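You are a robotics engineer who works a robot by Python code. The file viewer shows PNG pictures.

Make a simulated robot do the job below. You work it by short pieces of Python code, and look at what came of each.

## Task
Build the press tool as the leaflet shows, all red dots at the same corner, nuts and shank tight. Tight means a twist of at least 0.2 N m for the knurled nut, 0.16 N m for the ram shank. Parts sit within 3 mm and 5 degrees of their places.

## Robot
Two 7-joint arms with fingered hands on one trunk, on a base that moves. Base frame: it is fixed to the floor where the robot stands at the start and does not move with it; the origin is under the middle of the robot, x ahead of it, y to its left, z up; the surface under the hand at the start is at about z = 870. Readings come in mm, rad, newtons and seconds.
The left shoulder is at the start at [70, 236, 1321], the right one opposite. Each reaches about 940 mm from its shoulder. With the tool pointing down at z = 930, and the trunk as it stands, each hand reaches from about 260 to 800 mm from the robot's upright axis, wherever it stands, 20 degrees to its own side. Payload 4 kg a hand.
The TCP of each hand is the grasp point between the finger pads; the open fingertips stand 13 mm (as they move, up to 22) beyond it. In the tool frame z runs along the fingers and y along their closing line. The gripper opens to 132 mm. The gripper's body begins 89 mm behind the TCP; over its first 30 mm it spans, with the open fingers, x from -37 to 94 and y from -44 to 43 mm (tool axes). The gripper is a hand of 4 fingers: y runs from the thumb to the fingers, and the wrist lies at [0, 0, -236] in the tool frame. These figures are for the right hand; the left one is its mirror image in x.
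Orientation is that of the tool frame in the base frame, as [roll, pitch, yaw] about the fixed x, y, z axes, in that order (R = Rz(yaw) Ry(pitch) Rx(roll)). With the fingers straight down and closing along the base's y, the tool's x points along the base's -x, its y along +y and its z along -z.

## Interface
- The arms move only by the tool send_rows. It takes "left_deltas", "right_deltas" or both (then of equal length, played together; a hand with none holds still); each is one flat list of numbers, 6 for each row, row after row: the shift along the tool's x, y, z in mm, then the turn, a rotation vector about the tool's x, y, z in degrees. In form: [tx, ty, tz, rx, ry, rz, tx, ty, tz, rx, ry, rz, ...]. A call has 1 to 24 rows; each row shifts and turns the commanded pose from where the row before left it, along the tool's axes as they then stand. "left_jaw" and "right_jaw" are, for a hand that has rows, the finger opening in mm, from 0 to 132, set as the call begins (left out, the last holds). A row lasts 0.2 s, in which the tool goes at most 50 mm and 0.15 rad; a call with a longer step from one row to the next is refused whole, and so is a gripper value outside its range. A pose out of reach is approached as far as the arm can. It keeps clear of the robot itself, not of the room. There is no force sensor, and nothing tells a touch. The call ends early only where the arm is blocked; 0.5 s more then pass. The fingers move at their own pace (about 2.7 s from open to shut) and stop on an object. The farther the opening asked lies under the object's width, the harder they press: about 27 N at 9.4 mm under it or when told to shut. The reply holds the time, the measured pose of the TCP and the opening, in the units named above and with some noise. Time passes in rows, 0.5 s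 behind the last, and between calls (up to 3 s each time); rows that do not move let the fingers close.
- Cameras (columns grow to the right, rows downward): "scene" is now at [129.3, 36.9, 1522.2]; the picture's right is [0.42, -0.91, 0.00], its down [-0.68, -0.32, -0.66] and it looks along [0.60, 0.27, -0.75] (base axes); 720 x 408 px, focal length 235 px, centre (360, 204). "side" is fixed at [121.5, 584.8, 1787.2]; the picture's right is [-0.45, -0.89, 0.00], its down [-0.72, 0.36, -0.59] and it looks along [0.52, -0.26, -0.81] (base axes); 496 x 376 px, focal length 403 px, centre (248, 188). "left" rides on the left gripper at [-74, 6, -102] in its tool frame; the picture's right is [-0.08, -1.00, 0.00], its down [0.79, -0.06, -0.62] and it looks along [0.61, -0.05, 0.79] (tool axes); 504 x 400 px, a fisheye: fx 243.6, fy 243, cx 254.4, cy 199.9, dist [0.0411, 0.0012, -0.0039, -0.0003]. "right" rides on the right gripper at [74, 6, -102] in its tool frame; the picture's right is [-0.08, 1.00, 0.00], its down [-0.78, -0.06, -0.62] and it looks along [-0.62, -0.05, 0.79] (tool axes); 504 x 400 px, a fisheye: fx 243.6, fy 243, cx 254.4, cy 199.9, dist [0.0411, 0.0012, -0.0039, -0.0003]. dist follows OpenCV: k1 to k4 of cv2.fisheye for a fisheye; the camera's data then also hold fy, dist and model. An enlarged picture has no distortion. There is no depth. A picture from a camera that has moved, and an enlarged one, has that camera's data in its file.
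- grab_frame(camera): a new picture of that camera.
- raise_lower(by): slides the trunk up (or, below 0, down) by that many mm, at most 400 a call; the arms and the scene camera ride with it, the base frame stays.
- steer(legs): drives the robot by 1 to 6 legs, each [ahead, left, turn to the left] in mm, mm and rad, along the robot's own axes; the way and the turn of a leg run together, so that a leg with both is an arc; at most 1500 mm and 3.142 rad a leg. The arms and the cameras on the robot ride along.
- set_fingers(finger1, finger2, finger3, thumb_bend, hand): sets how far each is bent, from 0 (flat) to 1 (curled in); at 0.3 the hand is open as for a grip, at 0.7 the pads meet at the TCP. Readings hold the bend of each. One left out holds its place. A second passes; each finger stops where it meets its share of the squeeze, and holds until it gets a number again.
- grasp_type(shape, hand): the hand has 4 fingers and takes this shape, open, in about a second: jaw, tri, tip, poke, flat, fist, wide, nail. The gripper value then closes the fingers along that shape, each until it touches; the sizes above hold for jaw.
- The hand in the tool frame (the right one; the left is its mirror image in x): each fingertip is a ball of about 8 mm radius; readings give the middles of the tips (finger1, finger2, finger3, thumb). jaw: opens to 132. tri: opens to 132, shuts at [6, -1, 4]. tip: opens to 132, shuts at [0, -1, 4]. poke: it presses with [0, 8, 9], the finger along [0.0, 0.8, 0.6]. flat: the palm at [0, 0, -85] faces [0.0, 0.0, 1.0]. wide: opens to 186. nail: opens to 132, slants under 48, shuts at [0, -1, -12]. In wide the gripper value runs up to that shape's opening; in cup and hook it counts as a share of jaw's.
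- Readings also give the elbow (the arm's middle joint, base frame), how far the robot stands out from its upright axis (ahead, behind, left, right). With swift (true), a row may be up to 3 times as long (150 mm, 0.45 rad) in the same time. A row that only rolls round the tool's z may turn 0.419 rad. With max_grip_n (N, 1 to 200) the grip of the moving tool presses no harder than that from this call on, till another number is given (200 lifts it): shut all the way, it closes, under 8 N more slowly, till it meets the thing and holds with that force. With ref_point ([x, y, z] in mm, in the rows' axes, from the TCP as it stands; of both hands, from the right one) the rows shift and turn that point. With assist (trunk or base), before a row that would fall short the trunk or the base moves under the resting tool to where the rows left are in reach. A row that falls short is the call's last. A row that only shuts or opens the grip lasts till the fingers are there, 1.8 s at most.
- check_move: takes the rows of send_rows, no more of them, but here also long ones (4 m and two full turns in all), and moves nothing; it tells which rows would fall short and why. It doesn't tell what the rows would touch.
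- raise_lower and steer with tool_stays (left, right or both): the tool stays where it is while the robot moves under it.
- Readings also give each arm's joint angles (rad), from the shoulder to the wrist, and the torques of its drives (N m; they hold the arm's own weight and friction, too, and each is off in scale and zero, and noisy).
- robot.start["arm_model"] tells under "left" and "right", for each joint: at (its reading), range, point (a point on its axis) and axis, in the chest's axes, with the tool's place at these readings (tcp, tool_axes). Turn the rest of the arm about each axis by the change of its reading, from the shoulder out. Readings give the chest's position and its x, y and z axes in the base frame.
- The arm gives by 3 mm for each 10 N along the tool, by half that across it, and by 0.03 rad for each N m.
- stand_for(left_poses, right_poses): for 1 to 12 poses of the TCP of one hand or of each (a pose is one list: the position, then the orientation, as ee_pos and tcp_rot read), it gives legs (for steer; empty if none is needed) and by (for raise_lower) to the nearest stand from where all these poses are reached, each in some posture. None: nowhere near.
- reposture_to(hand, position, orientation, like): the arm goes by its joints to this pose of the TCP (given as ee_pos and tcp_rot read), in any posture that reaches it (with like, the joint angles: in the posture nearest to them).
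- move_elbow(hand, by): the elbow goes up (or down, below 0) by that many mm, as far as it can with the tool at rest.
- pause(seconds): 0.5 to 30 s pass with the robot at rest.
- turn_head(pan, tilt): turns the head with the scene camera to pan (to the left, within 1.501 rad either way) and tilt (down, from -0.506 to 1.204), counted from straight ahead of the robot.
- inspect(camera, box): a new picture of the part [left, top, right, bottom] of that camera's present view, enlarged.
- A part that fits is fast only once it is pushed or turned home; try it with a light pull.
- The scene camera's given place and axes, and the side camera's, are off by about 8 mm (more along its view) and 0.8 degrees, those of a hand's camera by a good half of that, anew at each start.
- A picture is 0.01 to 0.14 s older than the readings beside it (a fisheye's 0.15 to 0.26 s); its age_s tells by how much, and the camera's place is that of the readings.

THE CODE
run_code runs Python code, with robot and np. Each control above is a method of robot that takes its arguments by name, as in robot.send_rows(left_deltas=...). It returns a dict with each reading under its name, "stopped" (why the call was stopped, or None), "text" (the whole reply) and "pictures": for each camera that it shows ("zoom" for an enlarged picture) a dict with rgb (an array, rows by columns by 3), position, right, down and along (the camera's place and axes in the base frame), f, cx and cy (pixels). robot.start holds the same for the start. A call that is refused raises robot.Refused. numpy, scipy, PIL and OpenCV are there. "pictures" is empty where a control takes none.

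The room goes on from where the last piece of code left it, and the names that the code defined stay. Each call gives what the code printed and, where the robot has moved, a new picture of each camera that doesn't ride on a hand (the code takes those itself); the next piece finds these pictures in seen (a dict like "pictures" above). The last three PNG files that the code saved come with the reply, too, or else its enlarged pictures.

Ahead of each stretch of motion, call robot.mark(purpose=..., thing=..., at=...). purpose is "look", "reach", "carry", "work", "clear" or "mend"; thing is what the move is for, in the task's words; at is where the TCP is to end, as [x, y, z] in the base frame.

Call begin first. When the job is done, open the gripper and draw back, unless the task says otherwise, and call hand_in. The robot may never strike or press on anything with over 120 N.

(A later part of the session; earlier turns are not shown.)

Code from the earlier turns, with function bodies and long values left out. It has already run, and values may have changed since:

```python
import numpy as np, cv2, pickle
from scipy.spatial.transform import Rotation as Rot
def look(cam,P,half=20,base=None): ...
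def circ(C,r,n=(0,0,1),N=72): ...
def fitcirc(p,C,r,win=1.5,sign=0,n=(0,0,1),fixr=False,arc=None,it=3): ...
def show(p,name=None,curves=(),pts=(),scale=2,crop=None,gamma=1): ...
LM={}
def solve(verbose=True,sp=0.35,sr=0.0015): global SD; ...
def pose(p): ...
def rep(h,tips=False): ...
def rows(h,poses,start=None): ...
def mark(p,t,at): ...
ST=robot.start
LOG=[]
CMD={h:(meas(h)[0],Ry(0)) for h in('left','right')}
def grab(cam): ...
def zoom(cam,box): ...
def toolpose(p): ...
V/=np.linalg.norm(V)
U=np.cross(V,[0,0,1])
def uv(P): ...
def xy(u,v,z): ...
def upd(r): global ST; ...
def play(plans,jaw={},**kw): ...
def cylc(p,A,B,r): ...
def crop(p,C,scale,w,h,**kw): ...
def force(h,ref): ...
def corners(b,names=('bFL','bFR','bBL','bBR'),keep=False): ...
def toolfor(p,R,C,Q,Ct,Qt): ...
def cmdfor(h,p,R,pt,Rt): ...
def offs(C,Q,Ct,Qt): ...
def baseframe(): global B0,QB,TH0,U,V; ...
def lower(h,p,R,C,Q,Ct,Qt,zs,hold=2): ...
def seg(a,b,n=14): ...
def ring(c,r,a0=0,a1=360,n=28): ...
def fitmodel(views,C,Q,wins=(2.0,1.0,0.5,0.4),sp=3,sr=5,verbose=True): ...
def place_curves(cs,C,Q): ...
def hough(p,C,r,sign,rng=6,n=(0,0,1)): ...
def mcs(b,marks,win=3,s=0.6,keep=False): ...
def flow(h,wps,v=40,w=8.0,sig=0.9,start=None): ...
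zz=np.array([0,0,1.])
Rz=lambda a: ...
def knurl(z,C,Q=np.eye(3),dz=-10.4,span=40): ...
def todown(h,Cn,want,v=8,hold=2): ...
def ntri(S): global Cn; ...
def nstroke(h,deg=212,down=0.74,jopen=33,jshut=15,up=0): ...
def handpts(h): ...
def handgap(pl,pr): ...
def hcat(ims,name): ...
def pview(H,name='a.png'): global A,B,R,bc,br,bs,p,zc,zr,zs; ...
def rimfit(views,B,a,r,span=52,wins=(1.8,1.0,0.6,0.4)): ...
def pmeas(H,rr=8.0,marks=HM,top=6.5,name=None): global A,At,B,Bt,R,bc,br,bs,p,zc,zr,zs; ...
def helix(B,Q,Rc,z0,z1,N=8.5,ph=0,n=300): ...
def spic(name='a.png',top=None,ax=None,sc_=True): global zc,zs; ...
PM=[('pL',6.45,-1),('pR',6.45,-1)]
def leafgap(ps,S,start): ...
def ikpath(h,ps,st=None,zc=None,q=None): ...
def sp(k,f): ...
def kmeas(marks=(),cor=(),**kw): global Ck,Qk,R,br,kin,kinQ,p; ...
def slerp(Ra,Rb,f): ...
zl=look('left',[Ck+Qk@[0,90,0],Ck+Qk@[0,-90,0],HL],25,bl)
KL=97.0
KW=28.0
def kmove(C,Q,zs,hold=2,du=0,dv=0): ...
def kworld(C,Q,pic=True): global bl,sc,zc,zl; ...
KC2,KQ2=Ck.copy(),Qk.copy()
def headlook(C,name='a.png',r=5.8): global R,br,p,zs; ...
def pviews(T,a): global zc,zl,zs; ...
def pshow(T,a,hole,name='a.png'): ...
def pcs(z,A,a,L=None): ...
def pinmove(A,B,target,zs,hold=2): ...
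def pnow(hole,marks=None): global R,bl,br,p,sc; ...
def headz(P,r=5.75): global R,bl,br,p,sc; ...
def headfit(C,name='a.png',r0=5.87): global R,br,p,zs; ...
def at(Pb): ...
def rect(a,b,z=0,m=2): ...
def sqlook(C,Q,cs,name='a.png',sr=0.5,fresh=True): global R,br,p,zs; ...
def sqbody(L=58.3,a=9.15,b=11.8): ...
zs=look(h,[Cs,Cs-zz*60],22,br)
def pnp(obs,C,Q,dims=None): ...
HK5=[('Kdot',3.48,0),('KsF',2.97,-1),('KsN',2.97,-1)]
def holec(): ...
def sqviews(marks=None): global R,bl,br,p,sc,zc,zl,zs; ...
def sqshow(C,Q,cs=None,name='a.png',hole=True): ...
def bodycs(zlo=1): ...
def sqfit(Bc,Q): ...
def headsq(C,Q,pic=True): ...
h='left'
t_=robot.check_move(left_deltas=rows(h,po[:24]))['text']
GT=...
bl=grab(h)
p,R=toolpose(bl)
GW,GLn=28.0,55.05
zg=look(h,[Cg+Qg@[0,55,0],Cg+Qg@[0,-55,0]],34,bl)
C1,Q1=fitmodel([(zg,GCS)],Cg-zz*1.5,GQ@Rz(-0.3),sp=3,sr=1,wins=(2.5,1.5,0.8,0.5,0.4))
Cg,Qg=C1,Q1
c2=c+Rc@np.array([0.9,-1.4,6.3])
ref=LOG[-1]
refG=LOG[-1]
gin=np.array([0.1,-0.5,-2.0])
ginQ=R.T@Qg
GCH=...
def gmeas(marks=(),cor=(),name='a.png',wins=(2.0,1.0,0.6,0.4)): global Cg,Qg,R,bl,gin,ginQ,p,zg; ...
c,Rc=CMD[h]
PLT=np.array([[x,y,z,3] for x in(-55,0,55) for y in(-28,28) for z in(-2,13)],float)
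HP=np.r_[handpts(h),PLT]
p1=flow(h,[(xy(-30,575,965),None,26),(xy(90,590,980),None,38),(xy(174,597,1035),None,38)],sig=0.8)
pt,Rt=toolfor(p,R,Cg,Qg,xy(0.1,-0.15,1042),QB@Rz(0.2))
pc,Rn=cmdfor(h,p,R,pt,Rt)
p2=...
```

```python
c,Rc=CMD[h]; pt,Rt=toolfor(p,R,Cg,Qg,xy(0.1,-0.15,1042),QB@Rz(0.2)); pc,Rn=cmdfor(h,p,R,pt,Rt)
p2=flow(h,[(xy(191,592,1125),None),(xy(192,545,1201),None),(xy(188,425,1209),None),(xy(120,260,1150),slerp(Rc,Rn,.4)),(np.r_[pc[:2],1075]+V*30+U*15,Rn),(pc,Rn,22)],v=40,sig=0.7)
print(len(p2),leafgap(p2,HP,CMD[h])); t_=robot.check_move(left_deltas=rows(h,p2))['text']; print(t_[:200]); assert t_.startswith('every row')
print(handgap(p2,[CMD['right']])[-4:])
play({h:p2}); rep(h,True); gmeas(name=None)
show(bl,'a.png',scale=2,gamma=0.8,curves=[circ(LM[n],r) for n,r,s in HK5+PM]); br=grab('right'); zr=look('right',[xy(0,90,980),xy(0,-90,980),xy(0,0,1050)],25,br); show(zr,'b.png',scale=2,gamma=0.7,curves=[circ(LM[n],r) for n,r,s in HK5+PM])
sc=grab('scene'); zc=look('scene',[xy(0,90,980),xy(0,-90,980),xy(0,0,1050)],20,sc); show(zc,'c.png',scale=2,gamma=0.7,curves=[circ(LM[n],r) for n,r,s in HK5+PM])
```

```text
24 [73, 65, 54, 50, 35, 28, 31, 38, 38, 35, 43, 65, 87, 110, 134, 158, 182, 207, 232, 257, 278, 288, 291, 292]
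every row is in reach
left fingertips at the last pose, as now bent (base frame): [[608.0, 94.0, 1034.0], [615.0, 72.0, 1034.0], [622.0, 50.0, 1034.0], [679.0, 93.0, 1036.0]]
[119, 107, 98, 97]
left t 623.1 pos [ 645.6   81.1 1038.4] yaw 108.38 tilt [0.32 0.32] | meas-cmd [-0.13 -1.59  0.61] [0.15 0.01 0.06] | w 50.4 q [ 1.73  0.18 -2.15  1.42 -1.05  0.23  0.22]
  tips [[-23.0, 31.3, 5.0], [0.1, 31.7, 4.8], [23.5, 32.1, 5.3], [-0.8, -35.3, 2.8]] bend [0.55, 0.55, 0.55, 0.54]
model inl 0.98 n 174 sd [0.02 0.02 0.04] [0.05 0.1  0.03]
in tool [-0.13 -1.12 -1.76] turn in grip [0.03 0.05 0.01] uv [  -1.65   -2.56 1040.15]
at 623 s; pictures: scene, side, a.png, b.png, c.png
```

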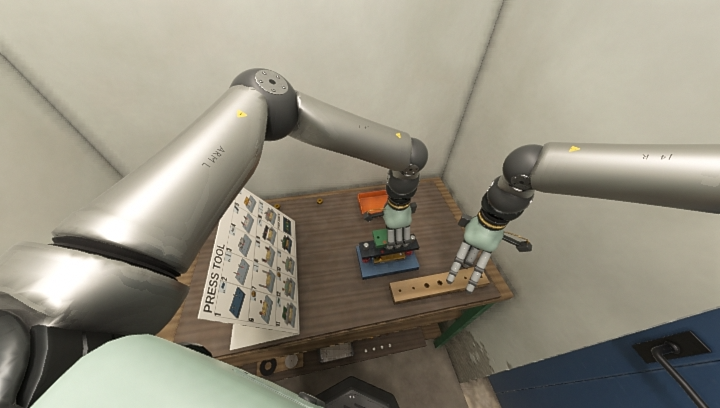

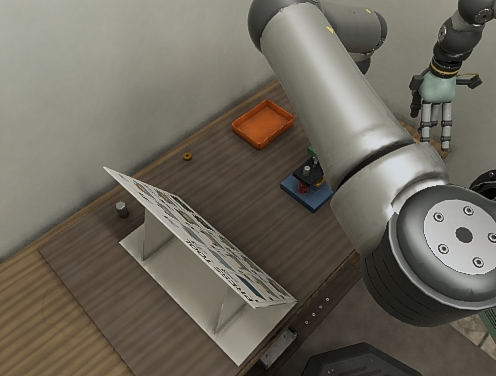

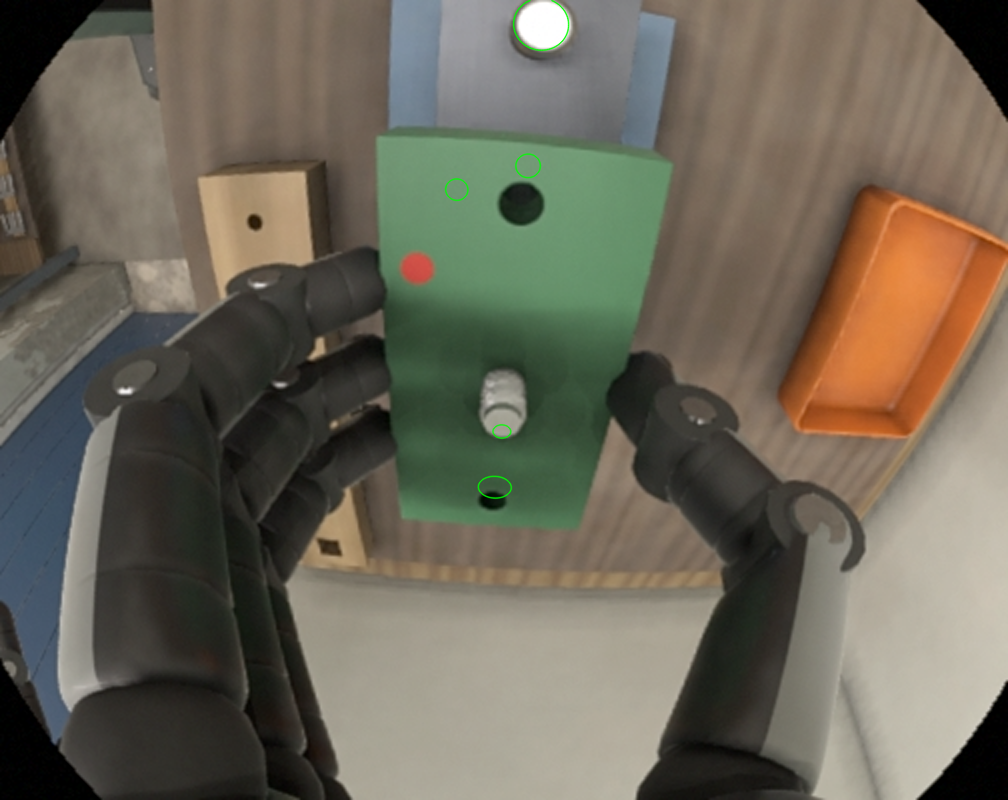

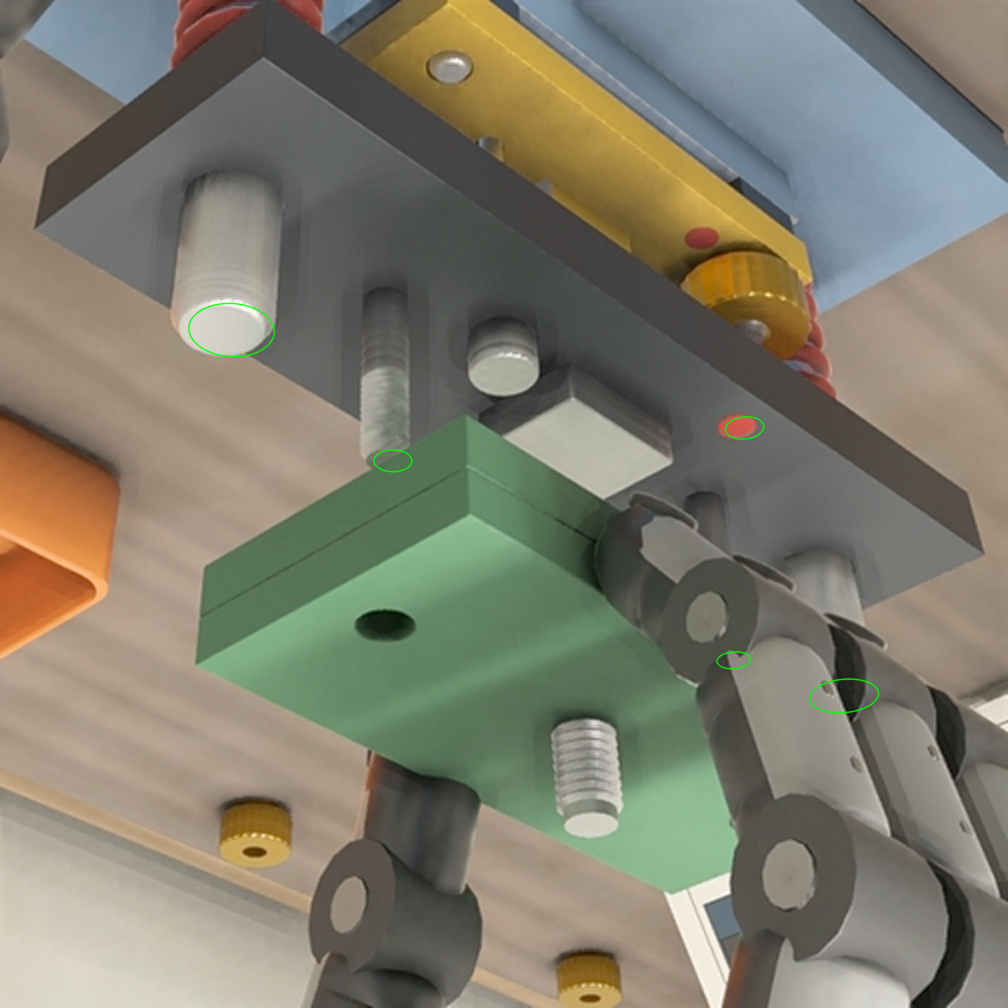

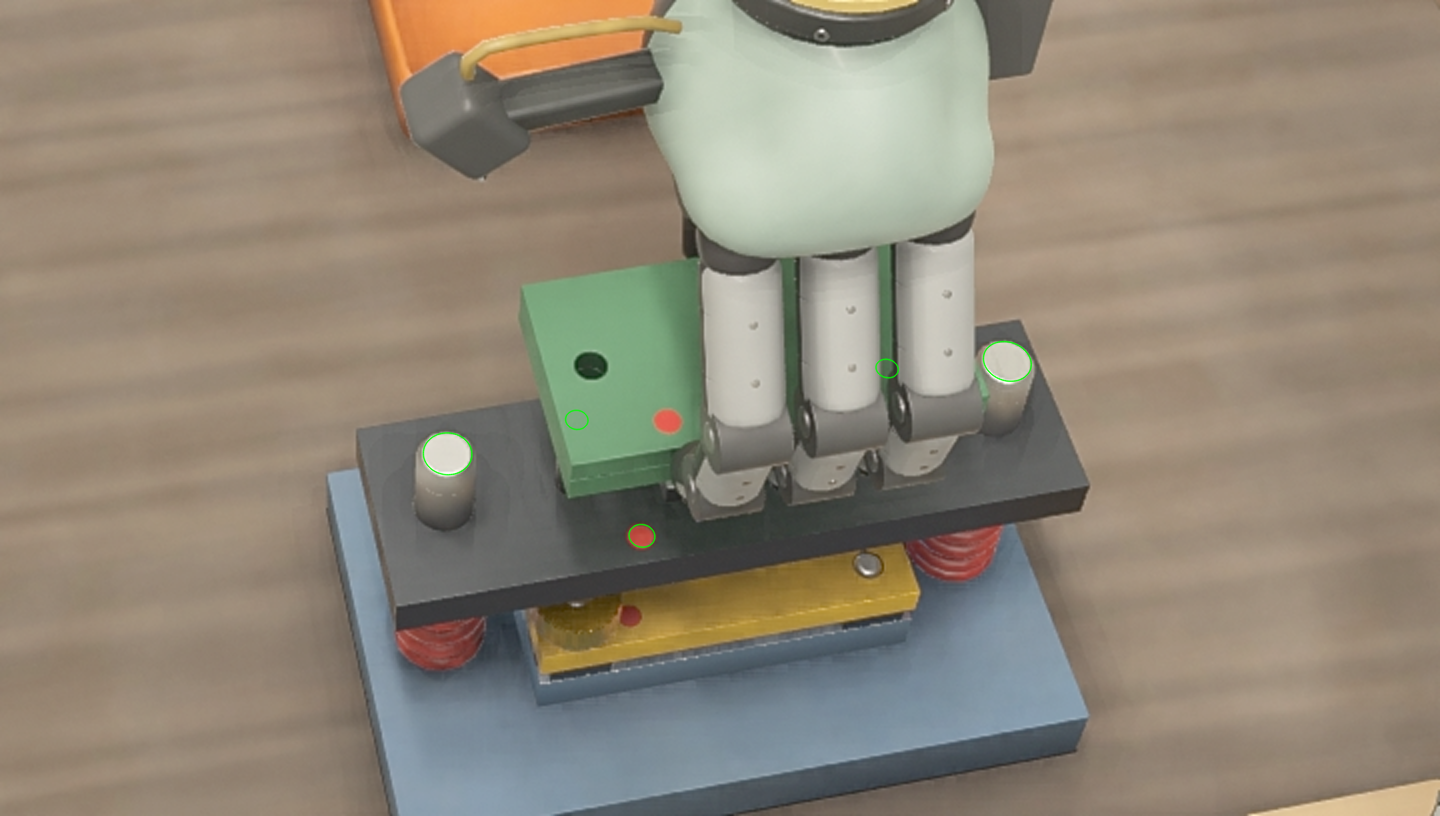

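```python
pLk=(LM['pL']-KC2)@KQ2; pRk=(LM['pR']-KC2)@KQ2; kdk=np.array([-20.03,28.09,0])
KV={'right':[seg([-KW,-94,0],[-KW,94,0],40),seg([-25,-KL,0],[25,-KL,0]),seg([KW,-95,0],[KW,-72,0],8),seg([-26,KL,0],[-8,KL,0],8),seg([-KW,-70,-14],[-KW,55,-14],30),seg([-24,-KL,-14],[24,-KL,-14]),ring(pRk,6.5),ring(kdk,3.48)],
    'left':[seg([-KW,62,0],[-KW,88,0]),seg([KW,62,0],[KW,88,0]),ring(pLk,6.45)],
    'scene':[seg([-KW,-94,-14],[-KW,94,-14],30),seg([-25,KL,0],[25,KL,0]),seg([-25,-KL,0],[25,-KL,0]),seg([KW,95,0],[KW,55,0]),ring(pLk,6.6),ring(pRk,6.6),ring(kdk,3.48)]}
def anchor(z,cs,C=None,Q=None,sr=0.15,sp=1.5,quiet=False):
    "fixes the picture's pose so that the holder's curves fit"
    C=KC2 if C is None else C; Q=KQ2 if Q is None else Q
    z.pop('fix',None); C1,Q1=fitmodel([(z,cs)],C,Q,sp=sp,sr=sr,wins=(2.0,1.0,0.6,0.4),verbose=not quiet); D=Q@Q1.T; o,Rm=pose(z); z['fix']=(C+D@(o-C1),D@Rm)
    if not quiet: print(z['cam'],'anchor',((C1-C)@QB).round(2),np.degrees(Rot.from_matrix(D).as_rotvec()).round(2))
    return C1,D
GV={'right':[seg([-25,-GLn,0],[25,-GLn,0]),seg([-25,-GLn,-16],[25,-GLn,-16]),seg([-GW,-52,0],[-GW,-34,0],8),seg([-GW,-52,-16],[-GW,-30,-16],8),seg([GW,-52,0],[GW,-22,0]),seg([GW,10,0],[GW,50,0]),ring([0,-43.12,0],4.42),ring([0,0,14],3.97)],
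    'left':GCH,'scene':[seg([GW,52,0],[GW,22,0]),seg([-25,GLn,0],[25,GLn,0]),seg([-GW,52,-16],[-GW,32,-16],8),ring([0,43.12,0],4.42),ring([-19.94,28.1,0],3.48)]}
GTg=(LM['KsF']+LM['KsN'])/2; GTg[2]=KC2[2]+16; gy=LM['KsF']-LM['KsN']; print('studs',np.linalg.norm(gy),uv(GTg),np.degrees(np.arctan2(-gy@U,gy@V))); GTq=QB@Rz(0.2)
def gworld(C,Q):
    global zs,zl,zc,bl,br,sc,p,R
    bl=grab('left'); br=grab('right'); sc=grab('scene'); box=[xy(0,97,980),xy(0,-97,966),C+Q@[28,-55,0],C+Q@[28,55,14]]
    zl=zoom('left',[150,0,370,275]); zs=look('right',box,22,br); zc=look('scene',box,18,sc)
    for z in (zl,zs,zc): anchor(z,KV[z['cam']])
    C1,Q1=fitmodel([(z,GV[z['cam']]) for z in (zl,zs,zc)],C,Q,sp=2,sr=1,wins=(2.5,1.5,0.8,0.5,0.4)); offs(C1,Q1,GTg,GTq)
    hcat([crop(z,C1-zz*20,s,640,820,gamma=0.7,curves=place_curves(GV[z['cam']],C1,Q1)+place_curves(KV[z['cam']],KC2,KQ2)) for z,s in((zl,1.6),(zs,1.5),(zc,1.5))],'a.png')
    R=Q1@ginQ.T; p=C1-R@gin
    return C1,Q1
Cg,Qg=gworld(Cg,Qg)
```

```text
studs 86.12922510768433 [  0.15  -0.13 996.37] 0.13021771834394022
model inl 0.95 n 56 sd [0.19 0.1  0.25] [0.16 0.08 0.16]
left anchor [ 0.9   0.11 -1.37] [-0.05  0.05  0.11]
model inl 0.90 n 170 sd [0.06 0.12 0.1 ] [0.05 0.07 0.04]
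right anchor [ 1.18 -0.62 -0.24] [-0.29  0.36 -0.06]
model inl 0.99 n 156 sd [0.34 0.07 0.54] [0.15 0.2  0.09]
scene anchor [ 0.09  0.45 -0.  ] [-0.16  0.17 -0.03]
model inl 0.82 n 390 sd [0.02 0.02 0.02] [0.03 0.06 0.03]
part off: u -2.68 v -2.59 z 44.79 | about u -0.04 v 0.63 z -0.14
at 623 s; pictures: a.png
```

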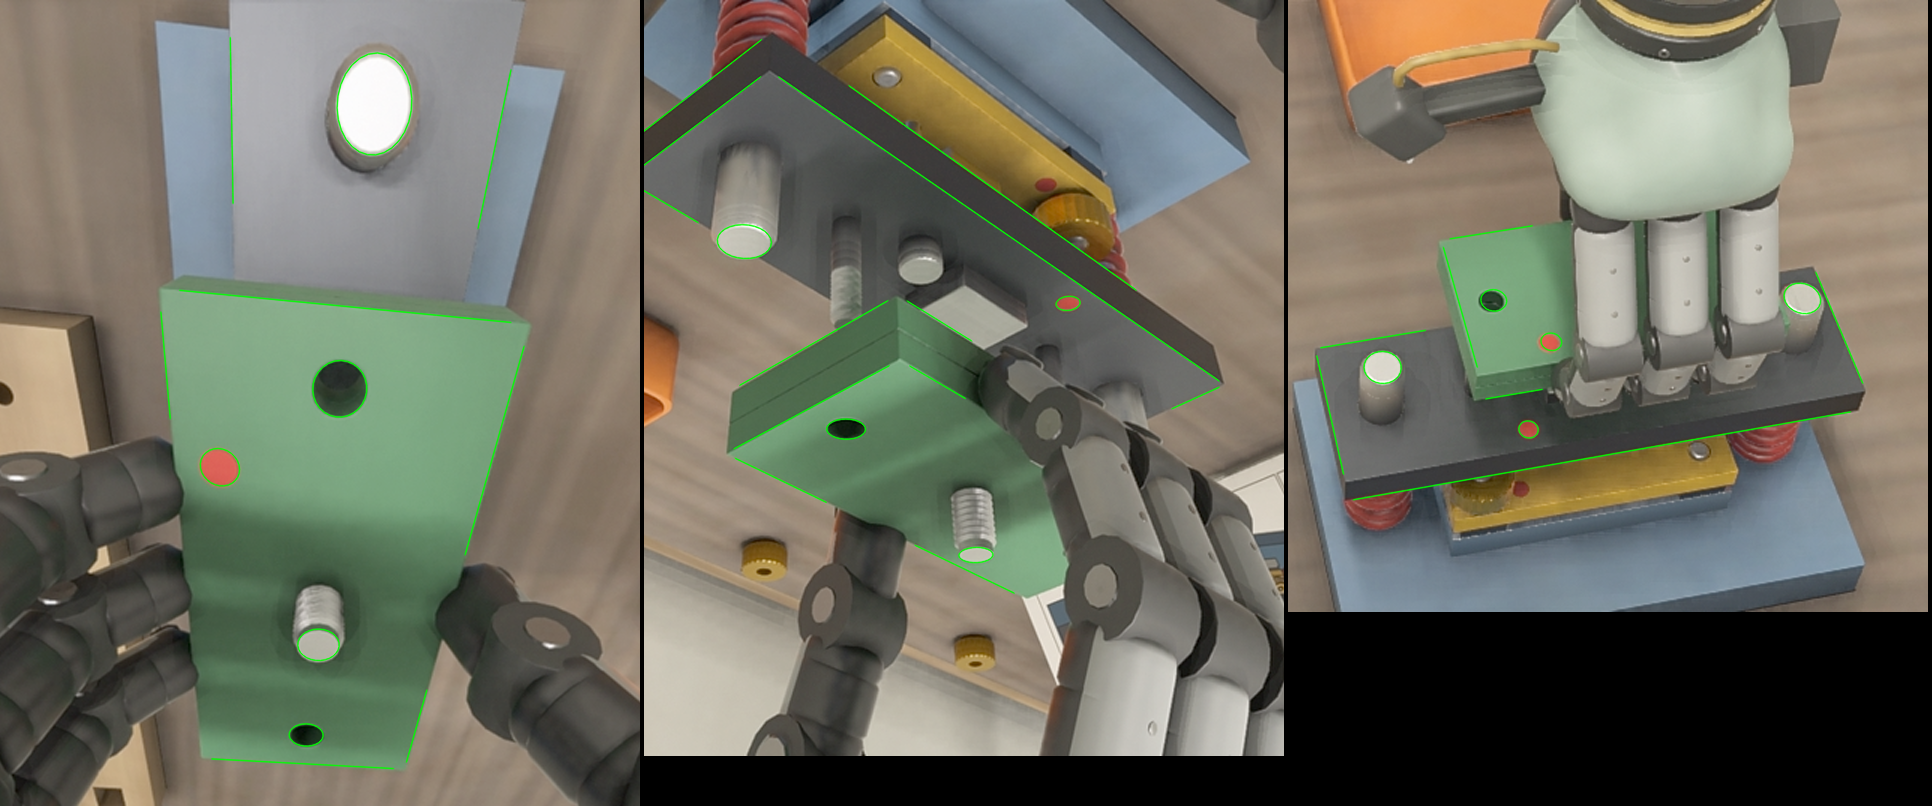

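```python
lower(h,p,R,Cg,Qg,GTg,GTq,[1037,1032,1029.8],hold=2)
Cg,Qg=gworld(np.r_[GTg[:2],1029.8],GTq)
```

```text
left t 624.9 pos [ 646.6   86.9 1027.2] yaw 108.38 tilt [ 0.45 -0.43] | meas-cmd [-0.89  0.91  0.78] [ 0.05 -0.16 -0.08] | w 50.4 q [ 1.71  0.19 -2.16  1.42 -1.03  0.21  0.22]
force [ 1.04 -0.42 -1.4 ]
model inl 0.81 n 52 sd [0.16 0.09 0.25] [0.15 0.1  0.12]
left anchor [ 0.67  0.31 -1.35] [-0.02  1.09  0.06]
model inl 0.83 n 170 sd [0.05 0.11 0.09] [0.05 0.08 0.04]
right anchor [ 1.28 -0.96 -0.38] [-0.23  0.23 -0.09]
model inl 1.00 n 155 sd [0.35 0.07 0.54] [0.14 0.2  0.09]
scene anchor [ 0.09  0.5  -0.08] [-0.13  0.18 -0.02]
model inl 0.78 n 392 sd [0.02 0.03 0.02] [0.03 0.05 0.03]
part off: u 1.18 v 1.52 z 32.91 | about u 0.24 v -0.41 z 0.23
at 625 s; pictures: scene, side, a.png
```

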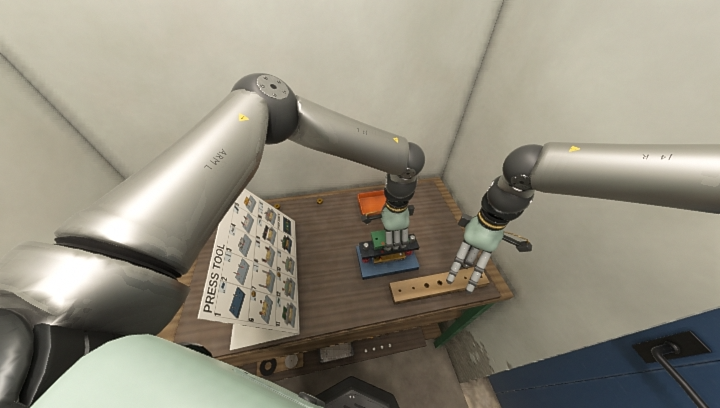

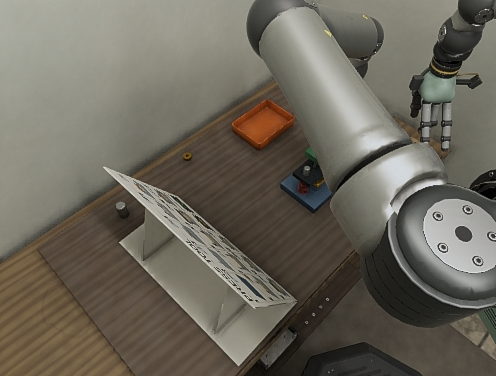

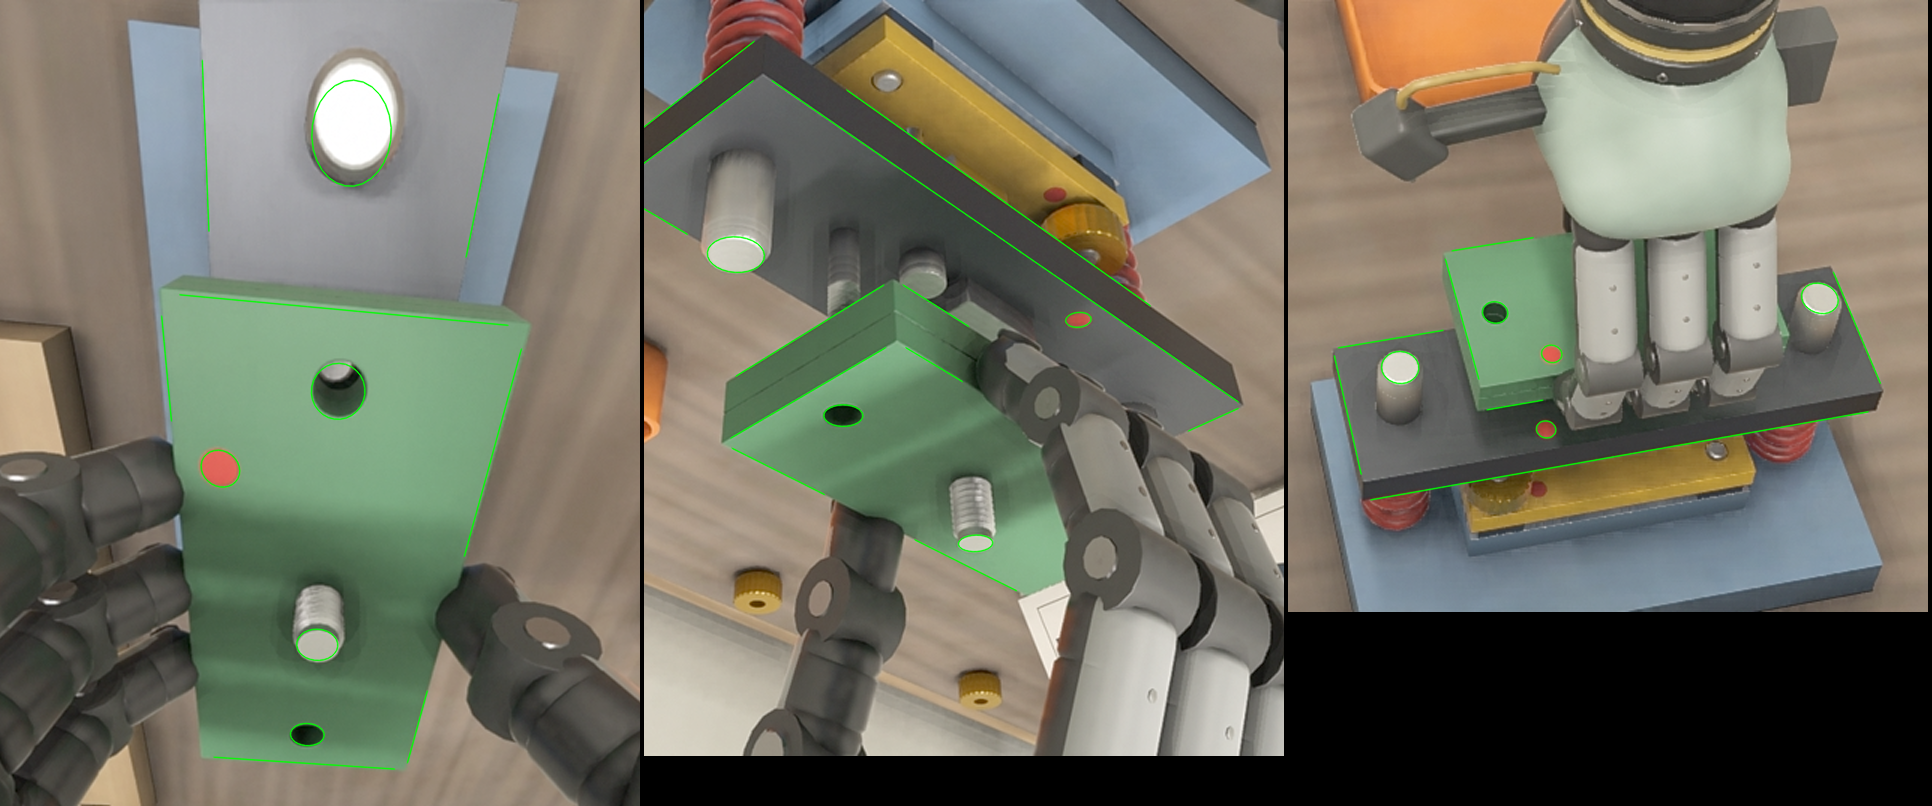

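```python
def gworld(C,Q,lv=True):
    global zs,zl,zc,bl,br,sc,p,R
    bl=grab('left'); br=grab('right'); sc=grab('scene'); box=[xy(0,97,980),xy(0,-97,966),C+Q@[28,-55,0],C+Q@[28,55,14]]
    zl=zoom('left',[150,0,370,275]); zs=look('right',box,22,br); zc=look('scene',box,18,sc)
    for z in (zs,zc): anchor(z,KV[z['cam']],quiet=True)
    C1,Q1=fitmodel([(z,GV[z['cam']]) for z in (zs,zc)],C,Q,sp=2,sr=1,wins=(2.5,1.5,0.8,0.5,0.4)); print('right+scene',end=' '); offs(C1,Q1,GTg,GTq)
    if lv:
        pp,RR=toolpose(bl); Cl,Ql=fitmodel([(zl,GCH)],pp+RR@gin,RR@ginQ,sp=2,sr=1,wins=(1.0,0.6,0.4),verbose=False); print('in grip',(RR.T@(Cl-pp)).round(2))
        D=Q1@Ql.T; o,Rm=pose(zl); zl['fix']=(C1+D@(o-Cl),D@Rm)
        Ch,Qh=fitmodel([(zl,KV['left'])],KC2,KQ2,sp=1,sr=0.1,wins=(1.0,0.6,0.4)); print('holder seen from left',end=' '); offs(Ch+Qh@[0,60,20],Qh,KC2+KQ2@[0,60,20],KQ2)
    hcat([crop(z,C1-zz*20,s,640,820,gamma=0.7,curves=place_curves(GV[z['cam']],C1,Q1)+place_curves(KV[z['cam']],KC2,KQ2)+[circ(LM['KsF'],2.97),circ(LM['KsN'],2.97)]) for z,s in((zl,1.6),(zs,1.5),(zc,1.5))],'a.png')
    R=Q1@ginQ.T; p=C1-R@gin
    return C1,Q1
Cg,Qg=gworld(Cg,Qg)
```

```text
model inl 0.96 n 220 sd [0.04 0.07 0.04] [0.05 0.06 0.07]
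right+scene part off: u 1.23 v 1.63 z 32.85 | about u 0.38 v -0.42 z 0.43
in grip [-0.17 -1.12 -1.83]
model inl 0.66 n 53 sd [0.19 0.09 0.19] [0.1  0.09 0.15]
holder seen from left part off: u 0.22 v -0.09 z -1.18 | about u -0.05 v -0.20 z 0.08
at 625 s; pictures: a.png
```

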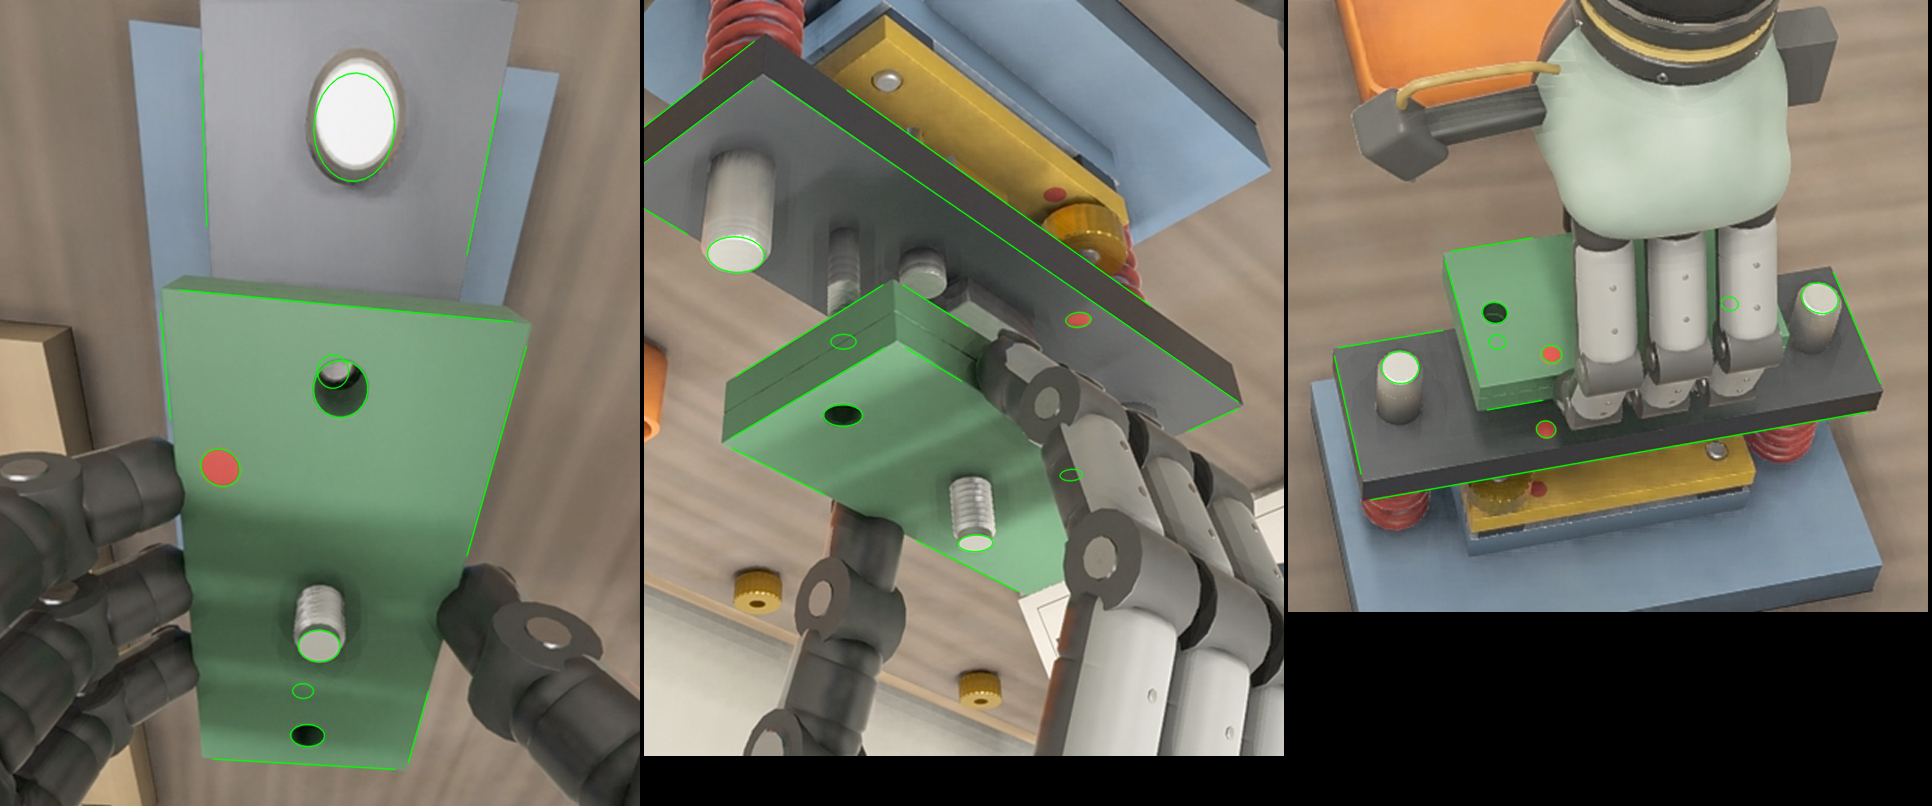

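```python
pp,RR=toolpose(bl); Cl,Ql=fitmodel([(zl,GCH)],Cg,Qg,sp=2,sr=1,wins=(1.0,0.6,0.4),verbose=False)
def via(z):
    "pose of a left picture, tied to the plate's world pose"
    z0=dict(zl); z0.pop('fix'); Cl,Ql=fitmodel([(z0,GCH)],pp+RR@gin,RR@ginQ,sp=2,sr=1,wins=(1.0,0.6,0.4),verbose=False); D=Qg@Ql.T; z.pop('fix',None); o,Rm=pose(z); z['fix']=(Cg+D@(o-Cl),D@Rm); return z
zh=via(look('left',Cg+Qg@[0,43,-8],9,bl)); zp=via(look('left',LM['pL'],12,bl))
C2=hough(zp,LM['pL'].copy(),6.45,-1,3); C2,r2,e,i=fitcirc(zp,C2,6.45,0.8,-1); print('pillar',uv(C2),r2,i,'expected',uv(LM['pL']))
hcat([show(zh,None,scale=1.6,gamma=0.6,curves=[circ(LM['KsF'],2.97),circ(Cg+Qg@[0,43.12,0],4.42),circ(Cg+Qg@[0,43.12,-16],4.42)]),show(zp,None,scale=1.6,gamma=0.8,curves=[circ(C2,r2),circ(LM['pL'],6.45)])],'a.png')
```

```text
pillar [   0.02   79.8  1005.33] 6.147787238009734 0.7777777777777778 expected [  -0.04   77.88 1005.33]
at 625 s; pictures: a.png
```

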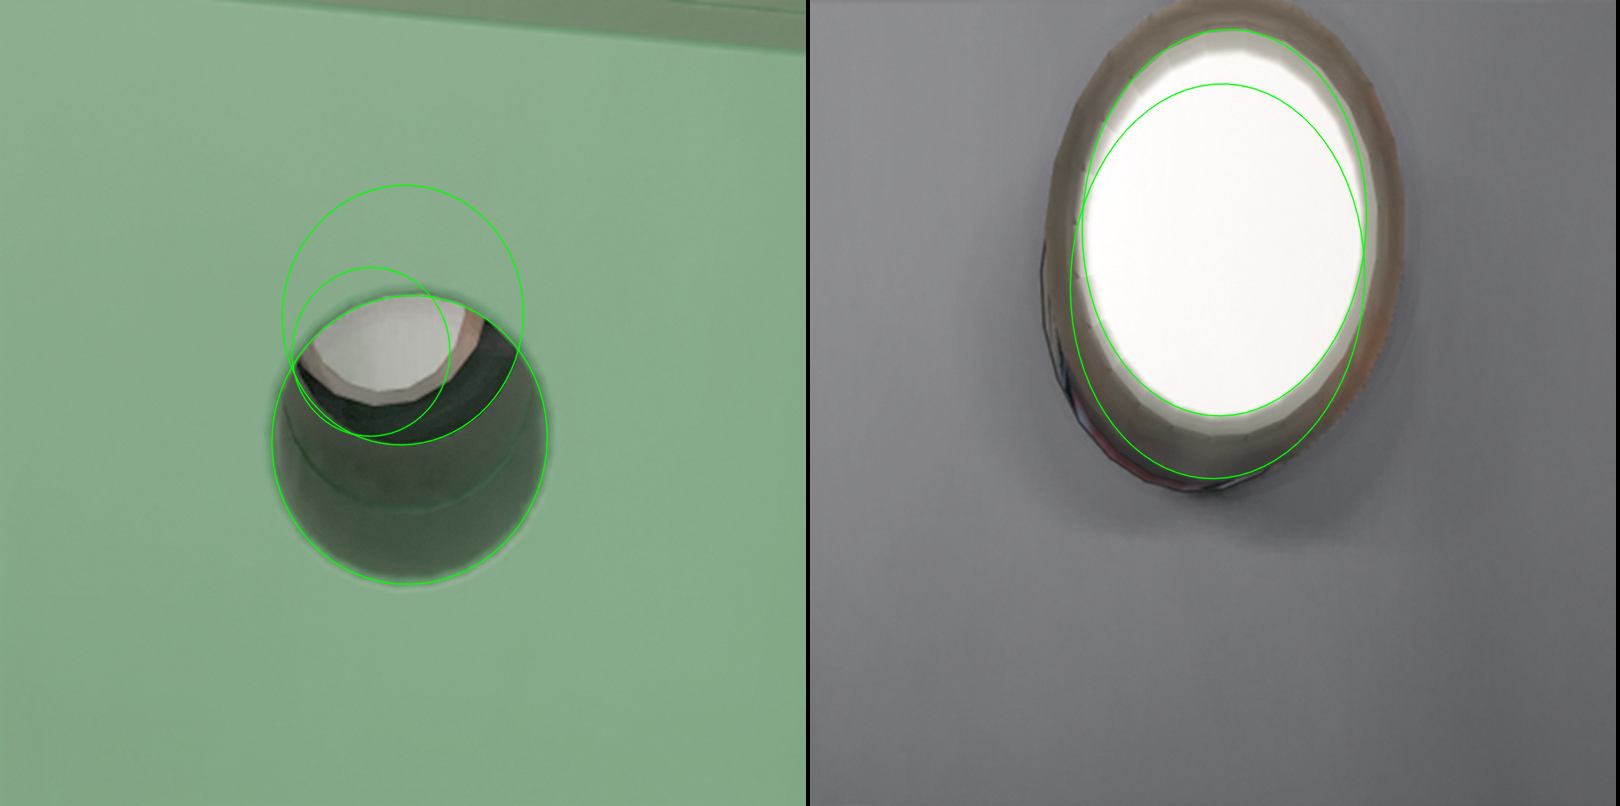

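```python
print({b['cam']:b.get('age_s') for b in (bl,br,sc)})
zr=look('right',LM['KsN']-zz*5,32,br); zr.pop('fix',None)
# carry the anchor of zs over to the new enlargement
def same(zn,zo):
    z0=dict(zo); f=z0.pop('fix'); o0,R0=pose(z0); D=f[1]@R0.T; o,Rm=pose(zn); zn['fix']=(f[0],D@Rm); return zn
zr=same(zr,zs); sN=LM['KsN']; sF=LM['KsF']
cs=cylc(zr,sN,sN-zz*31,4)+[circ(sN-zz*31,4),circ(LM['pR'],6.45)]+place_curves(GV['right'],Cg,Qg)+[circ(Cg+Qg@[0,-43.12,-16],4.42)]+place_curves(KV['right'],KC2,KQ2)
zq=same(look('scene',sF,25,sc),zc)
hcat([show(zr,None,scale=1.8,gamma=0.6,curves=cs),crop(zq,sF,3,900,900,gamma=0.6,curves=place_curves(GV['scene'],Cg,Qg)+place_curves(KV['scene'],KC2,KQ2)+cylc(zq,sF,sF-zz*31,4))],'a.png')
```

```text
{'left': 0.232, 'right': 0.237, 'scene': 0.044}
at 625 s; pictures: a.png
```

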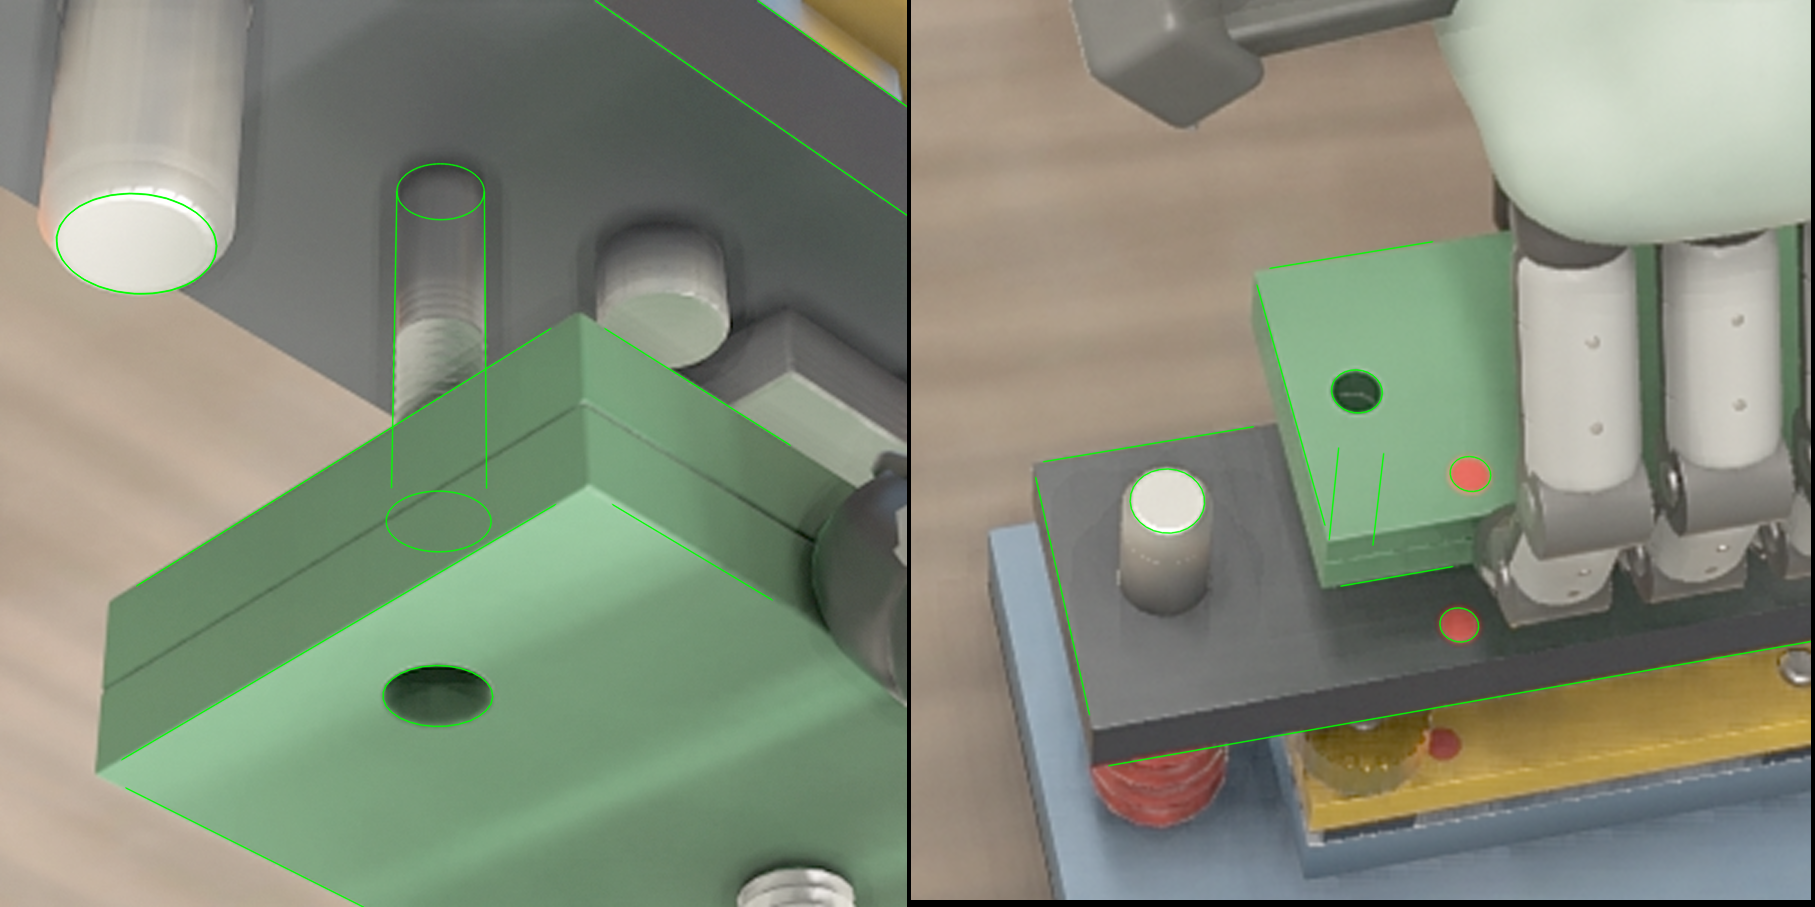

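```python
upd(robot.pause(seconds=0.8)); rep(h)
def holelook():
    global pp,RR,zh,zp
    pp,RR=toolpose(bl)
    zh=via(look('left',Cg+Qg@[0,43,-8],9,bl)); zp=via(look('left',LM['pL'],12,bl))
    C2=hough(zp,LM['pL'].copy(),6.3,-1,3); C2,r2,e,i=fitcirc(zp,C2,6.3,0.8,-1); print('pillar seen - expected',((C2-LM['pL'])@QB).round(2),round(r2,2),round(i,2))
    hcat([show(zh,None,scale=1.4,gamma=0.6,curves=[circ(LM['KsF'],2.97),circ(Cg+Qg@[0,43.12,0],4.42),circ(Cg+Qg@[0,43.12,-16],4.42)]),show(zp,None,scale=1.2,gamma=0.8,curves=[circ(C2,r2),circ(LM['pL'],6.45)])],'b.png')
Cg,Qg=gworld(Cg,Qg); holelook()
```

```text
left t 625.7 pos [ 646.5   86.8 1027.2] yaw 108.38 tilt [ 0.45 -0.43] | meas-cmd [-0.99  0.81  0.78] [ 0.05 -0.16 -0.08] | w 50.4 q [ 1.71  0.19 -2.16  1.42 -1.03  0.21  0.22]
model inl 0.90 n 220 sd [0.04 0.08 0.05] [0.06 0.07 0.08]
right+scene part off: u 0.82 v 1.79 z 32.92 | about u 0.03 v -0.17 z 0.16
in grip [-0.15 -1.13 -1.8 ]
model inl 0.80 n 56 sd [0.11 0.06 0.18] [0.1  0.08 0.09]
holder seen from left part off: u -0.45 v 0.27 z -0.56 | about u 0.10 v 0.30 z -0.01
pillar seen - expected [-0.64  0.53  0.  ] 6.16 0.79
at 626 s; pictures: scene, side, a.png, b.png
```

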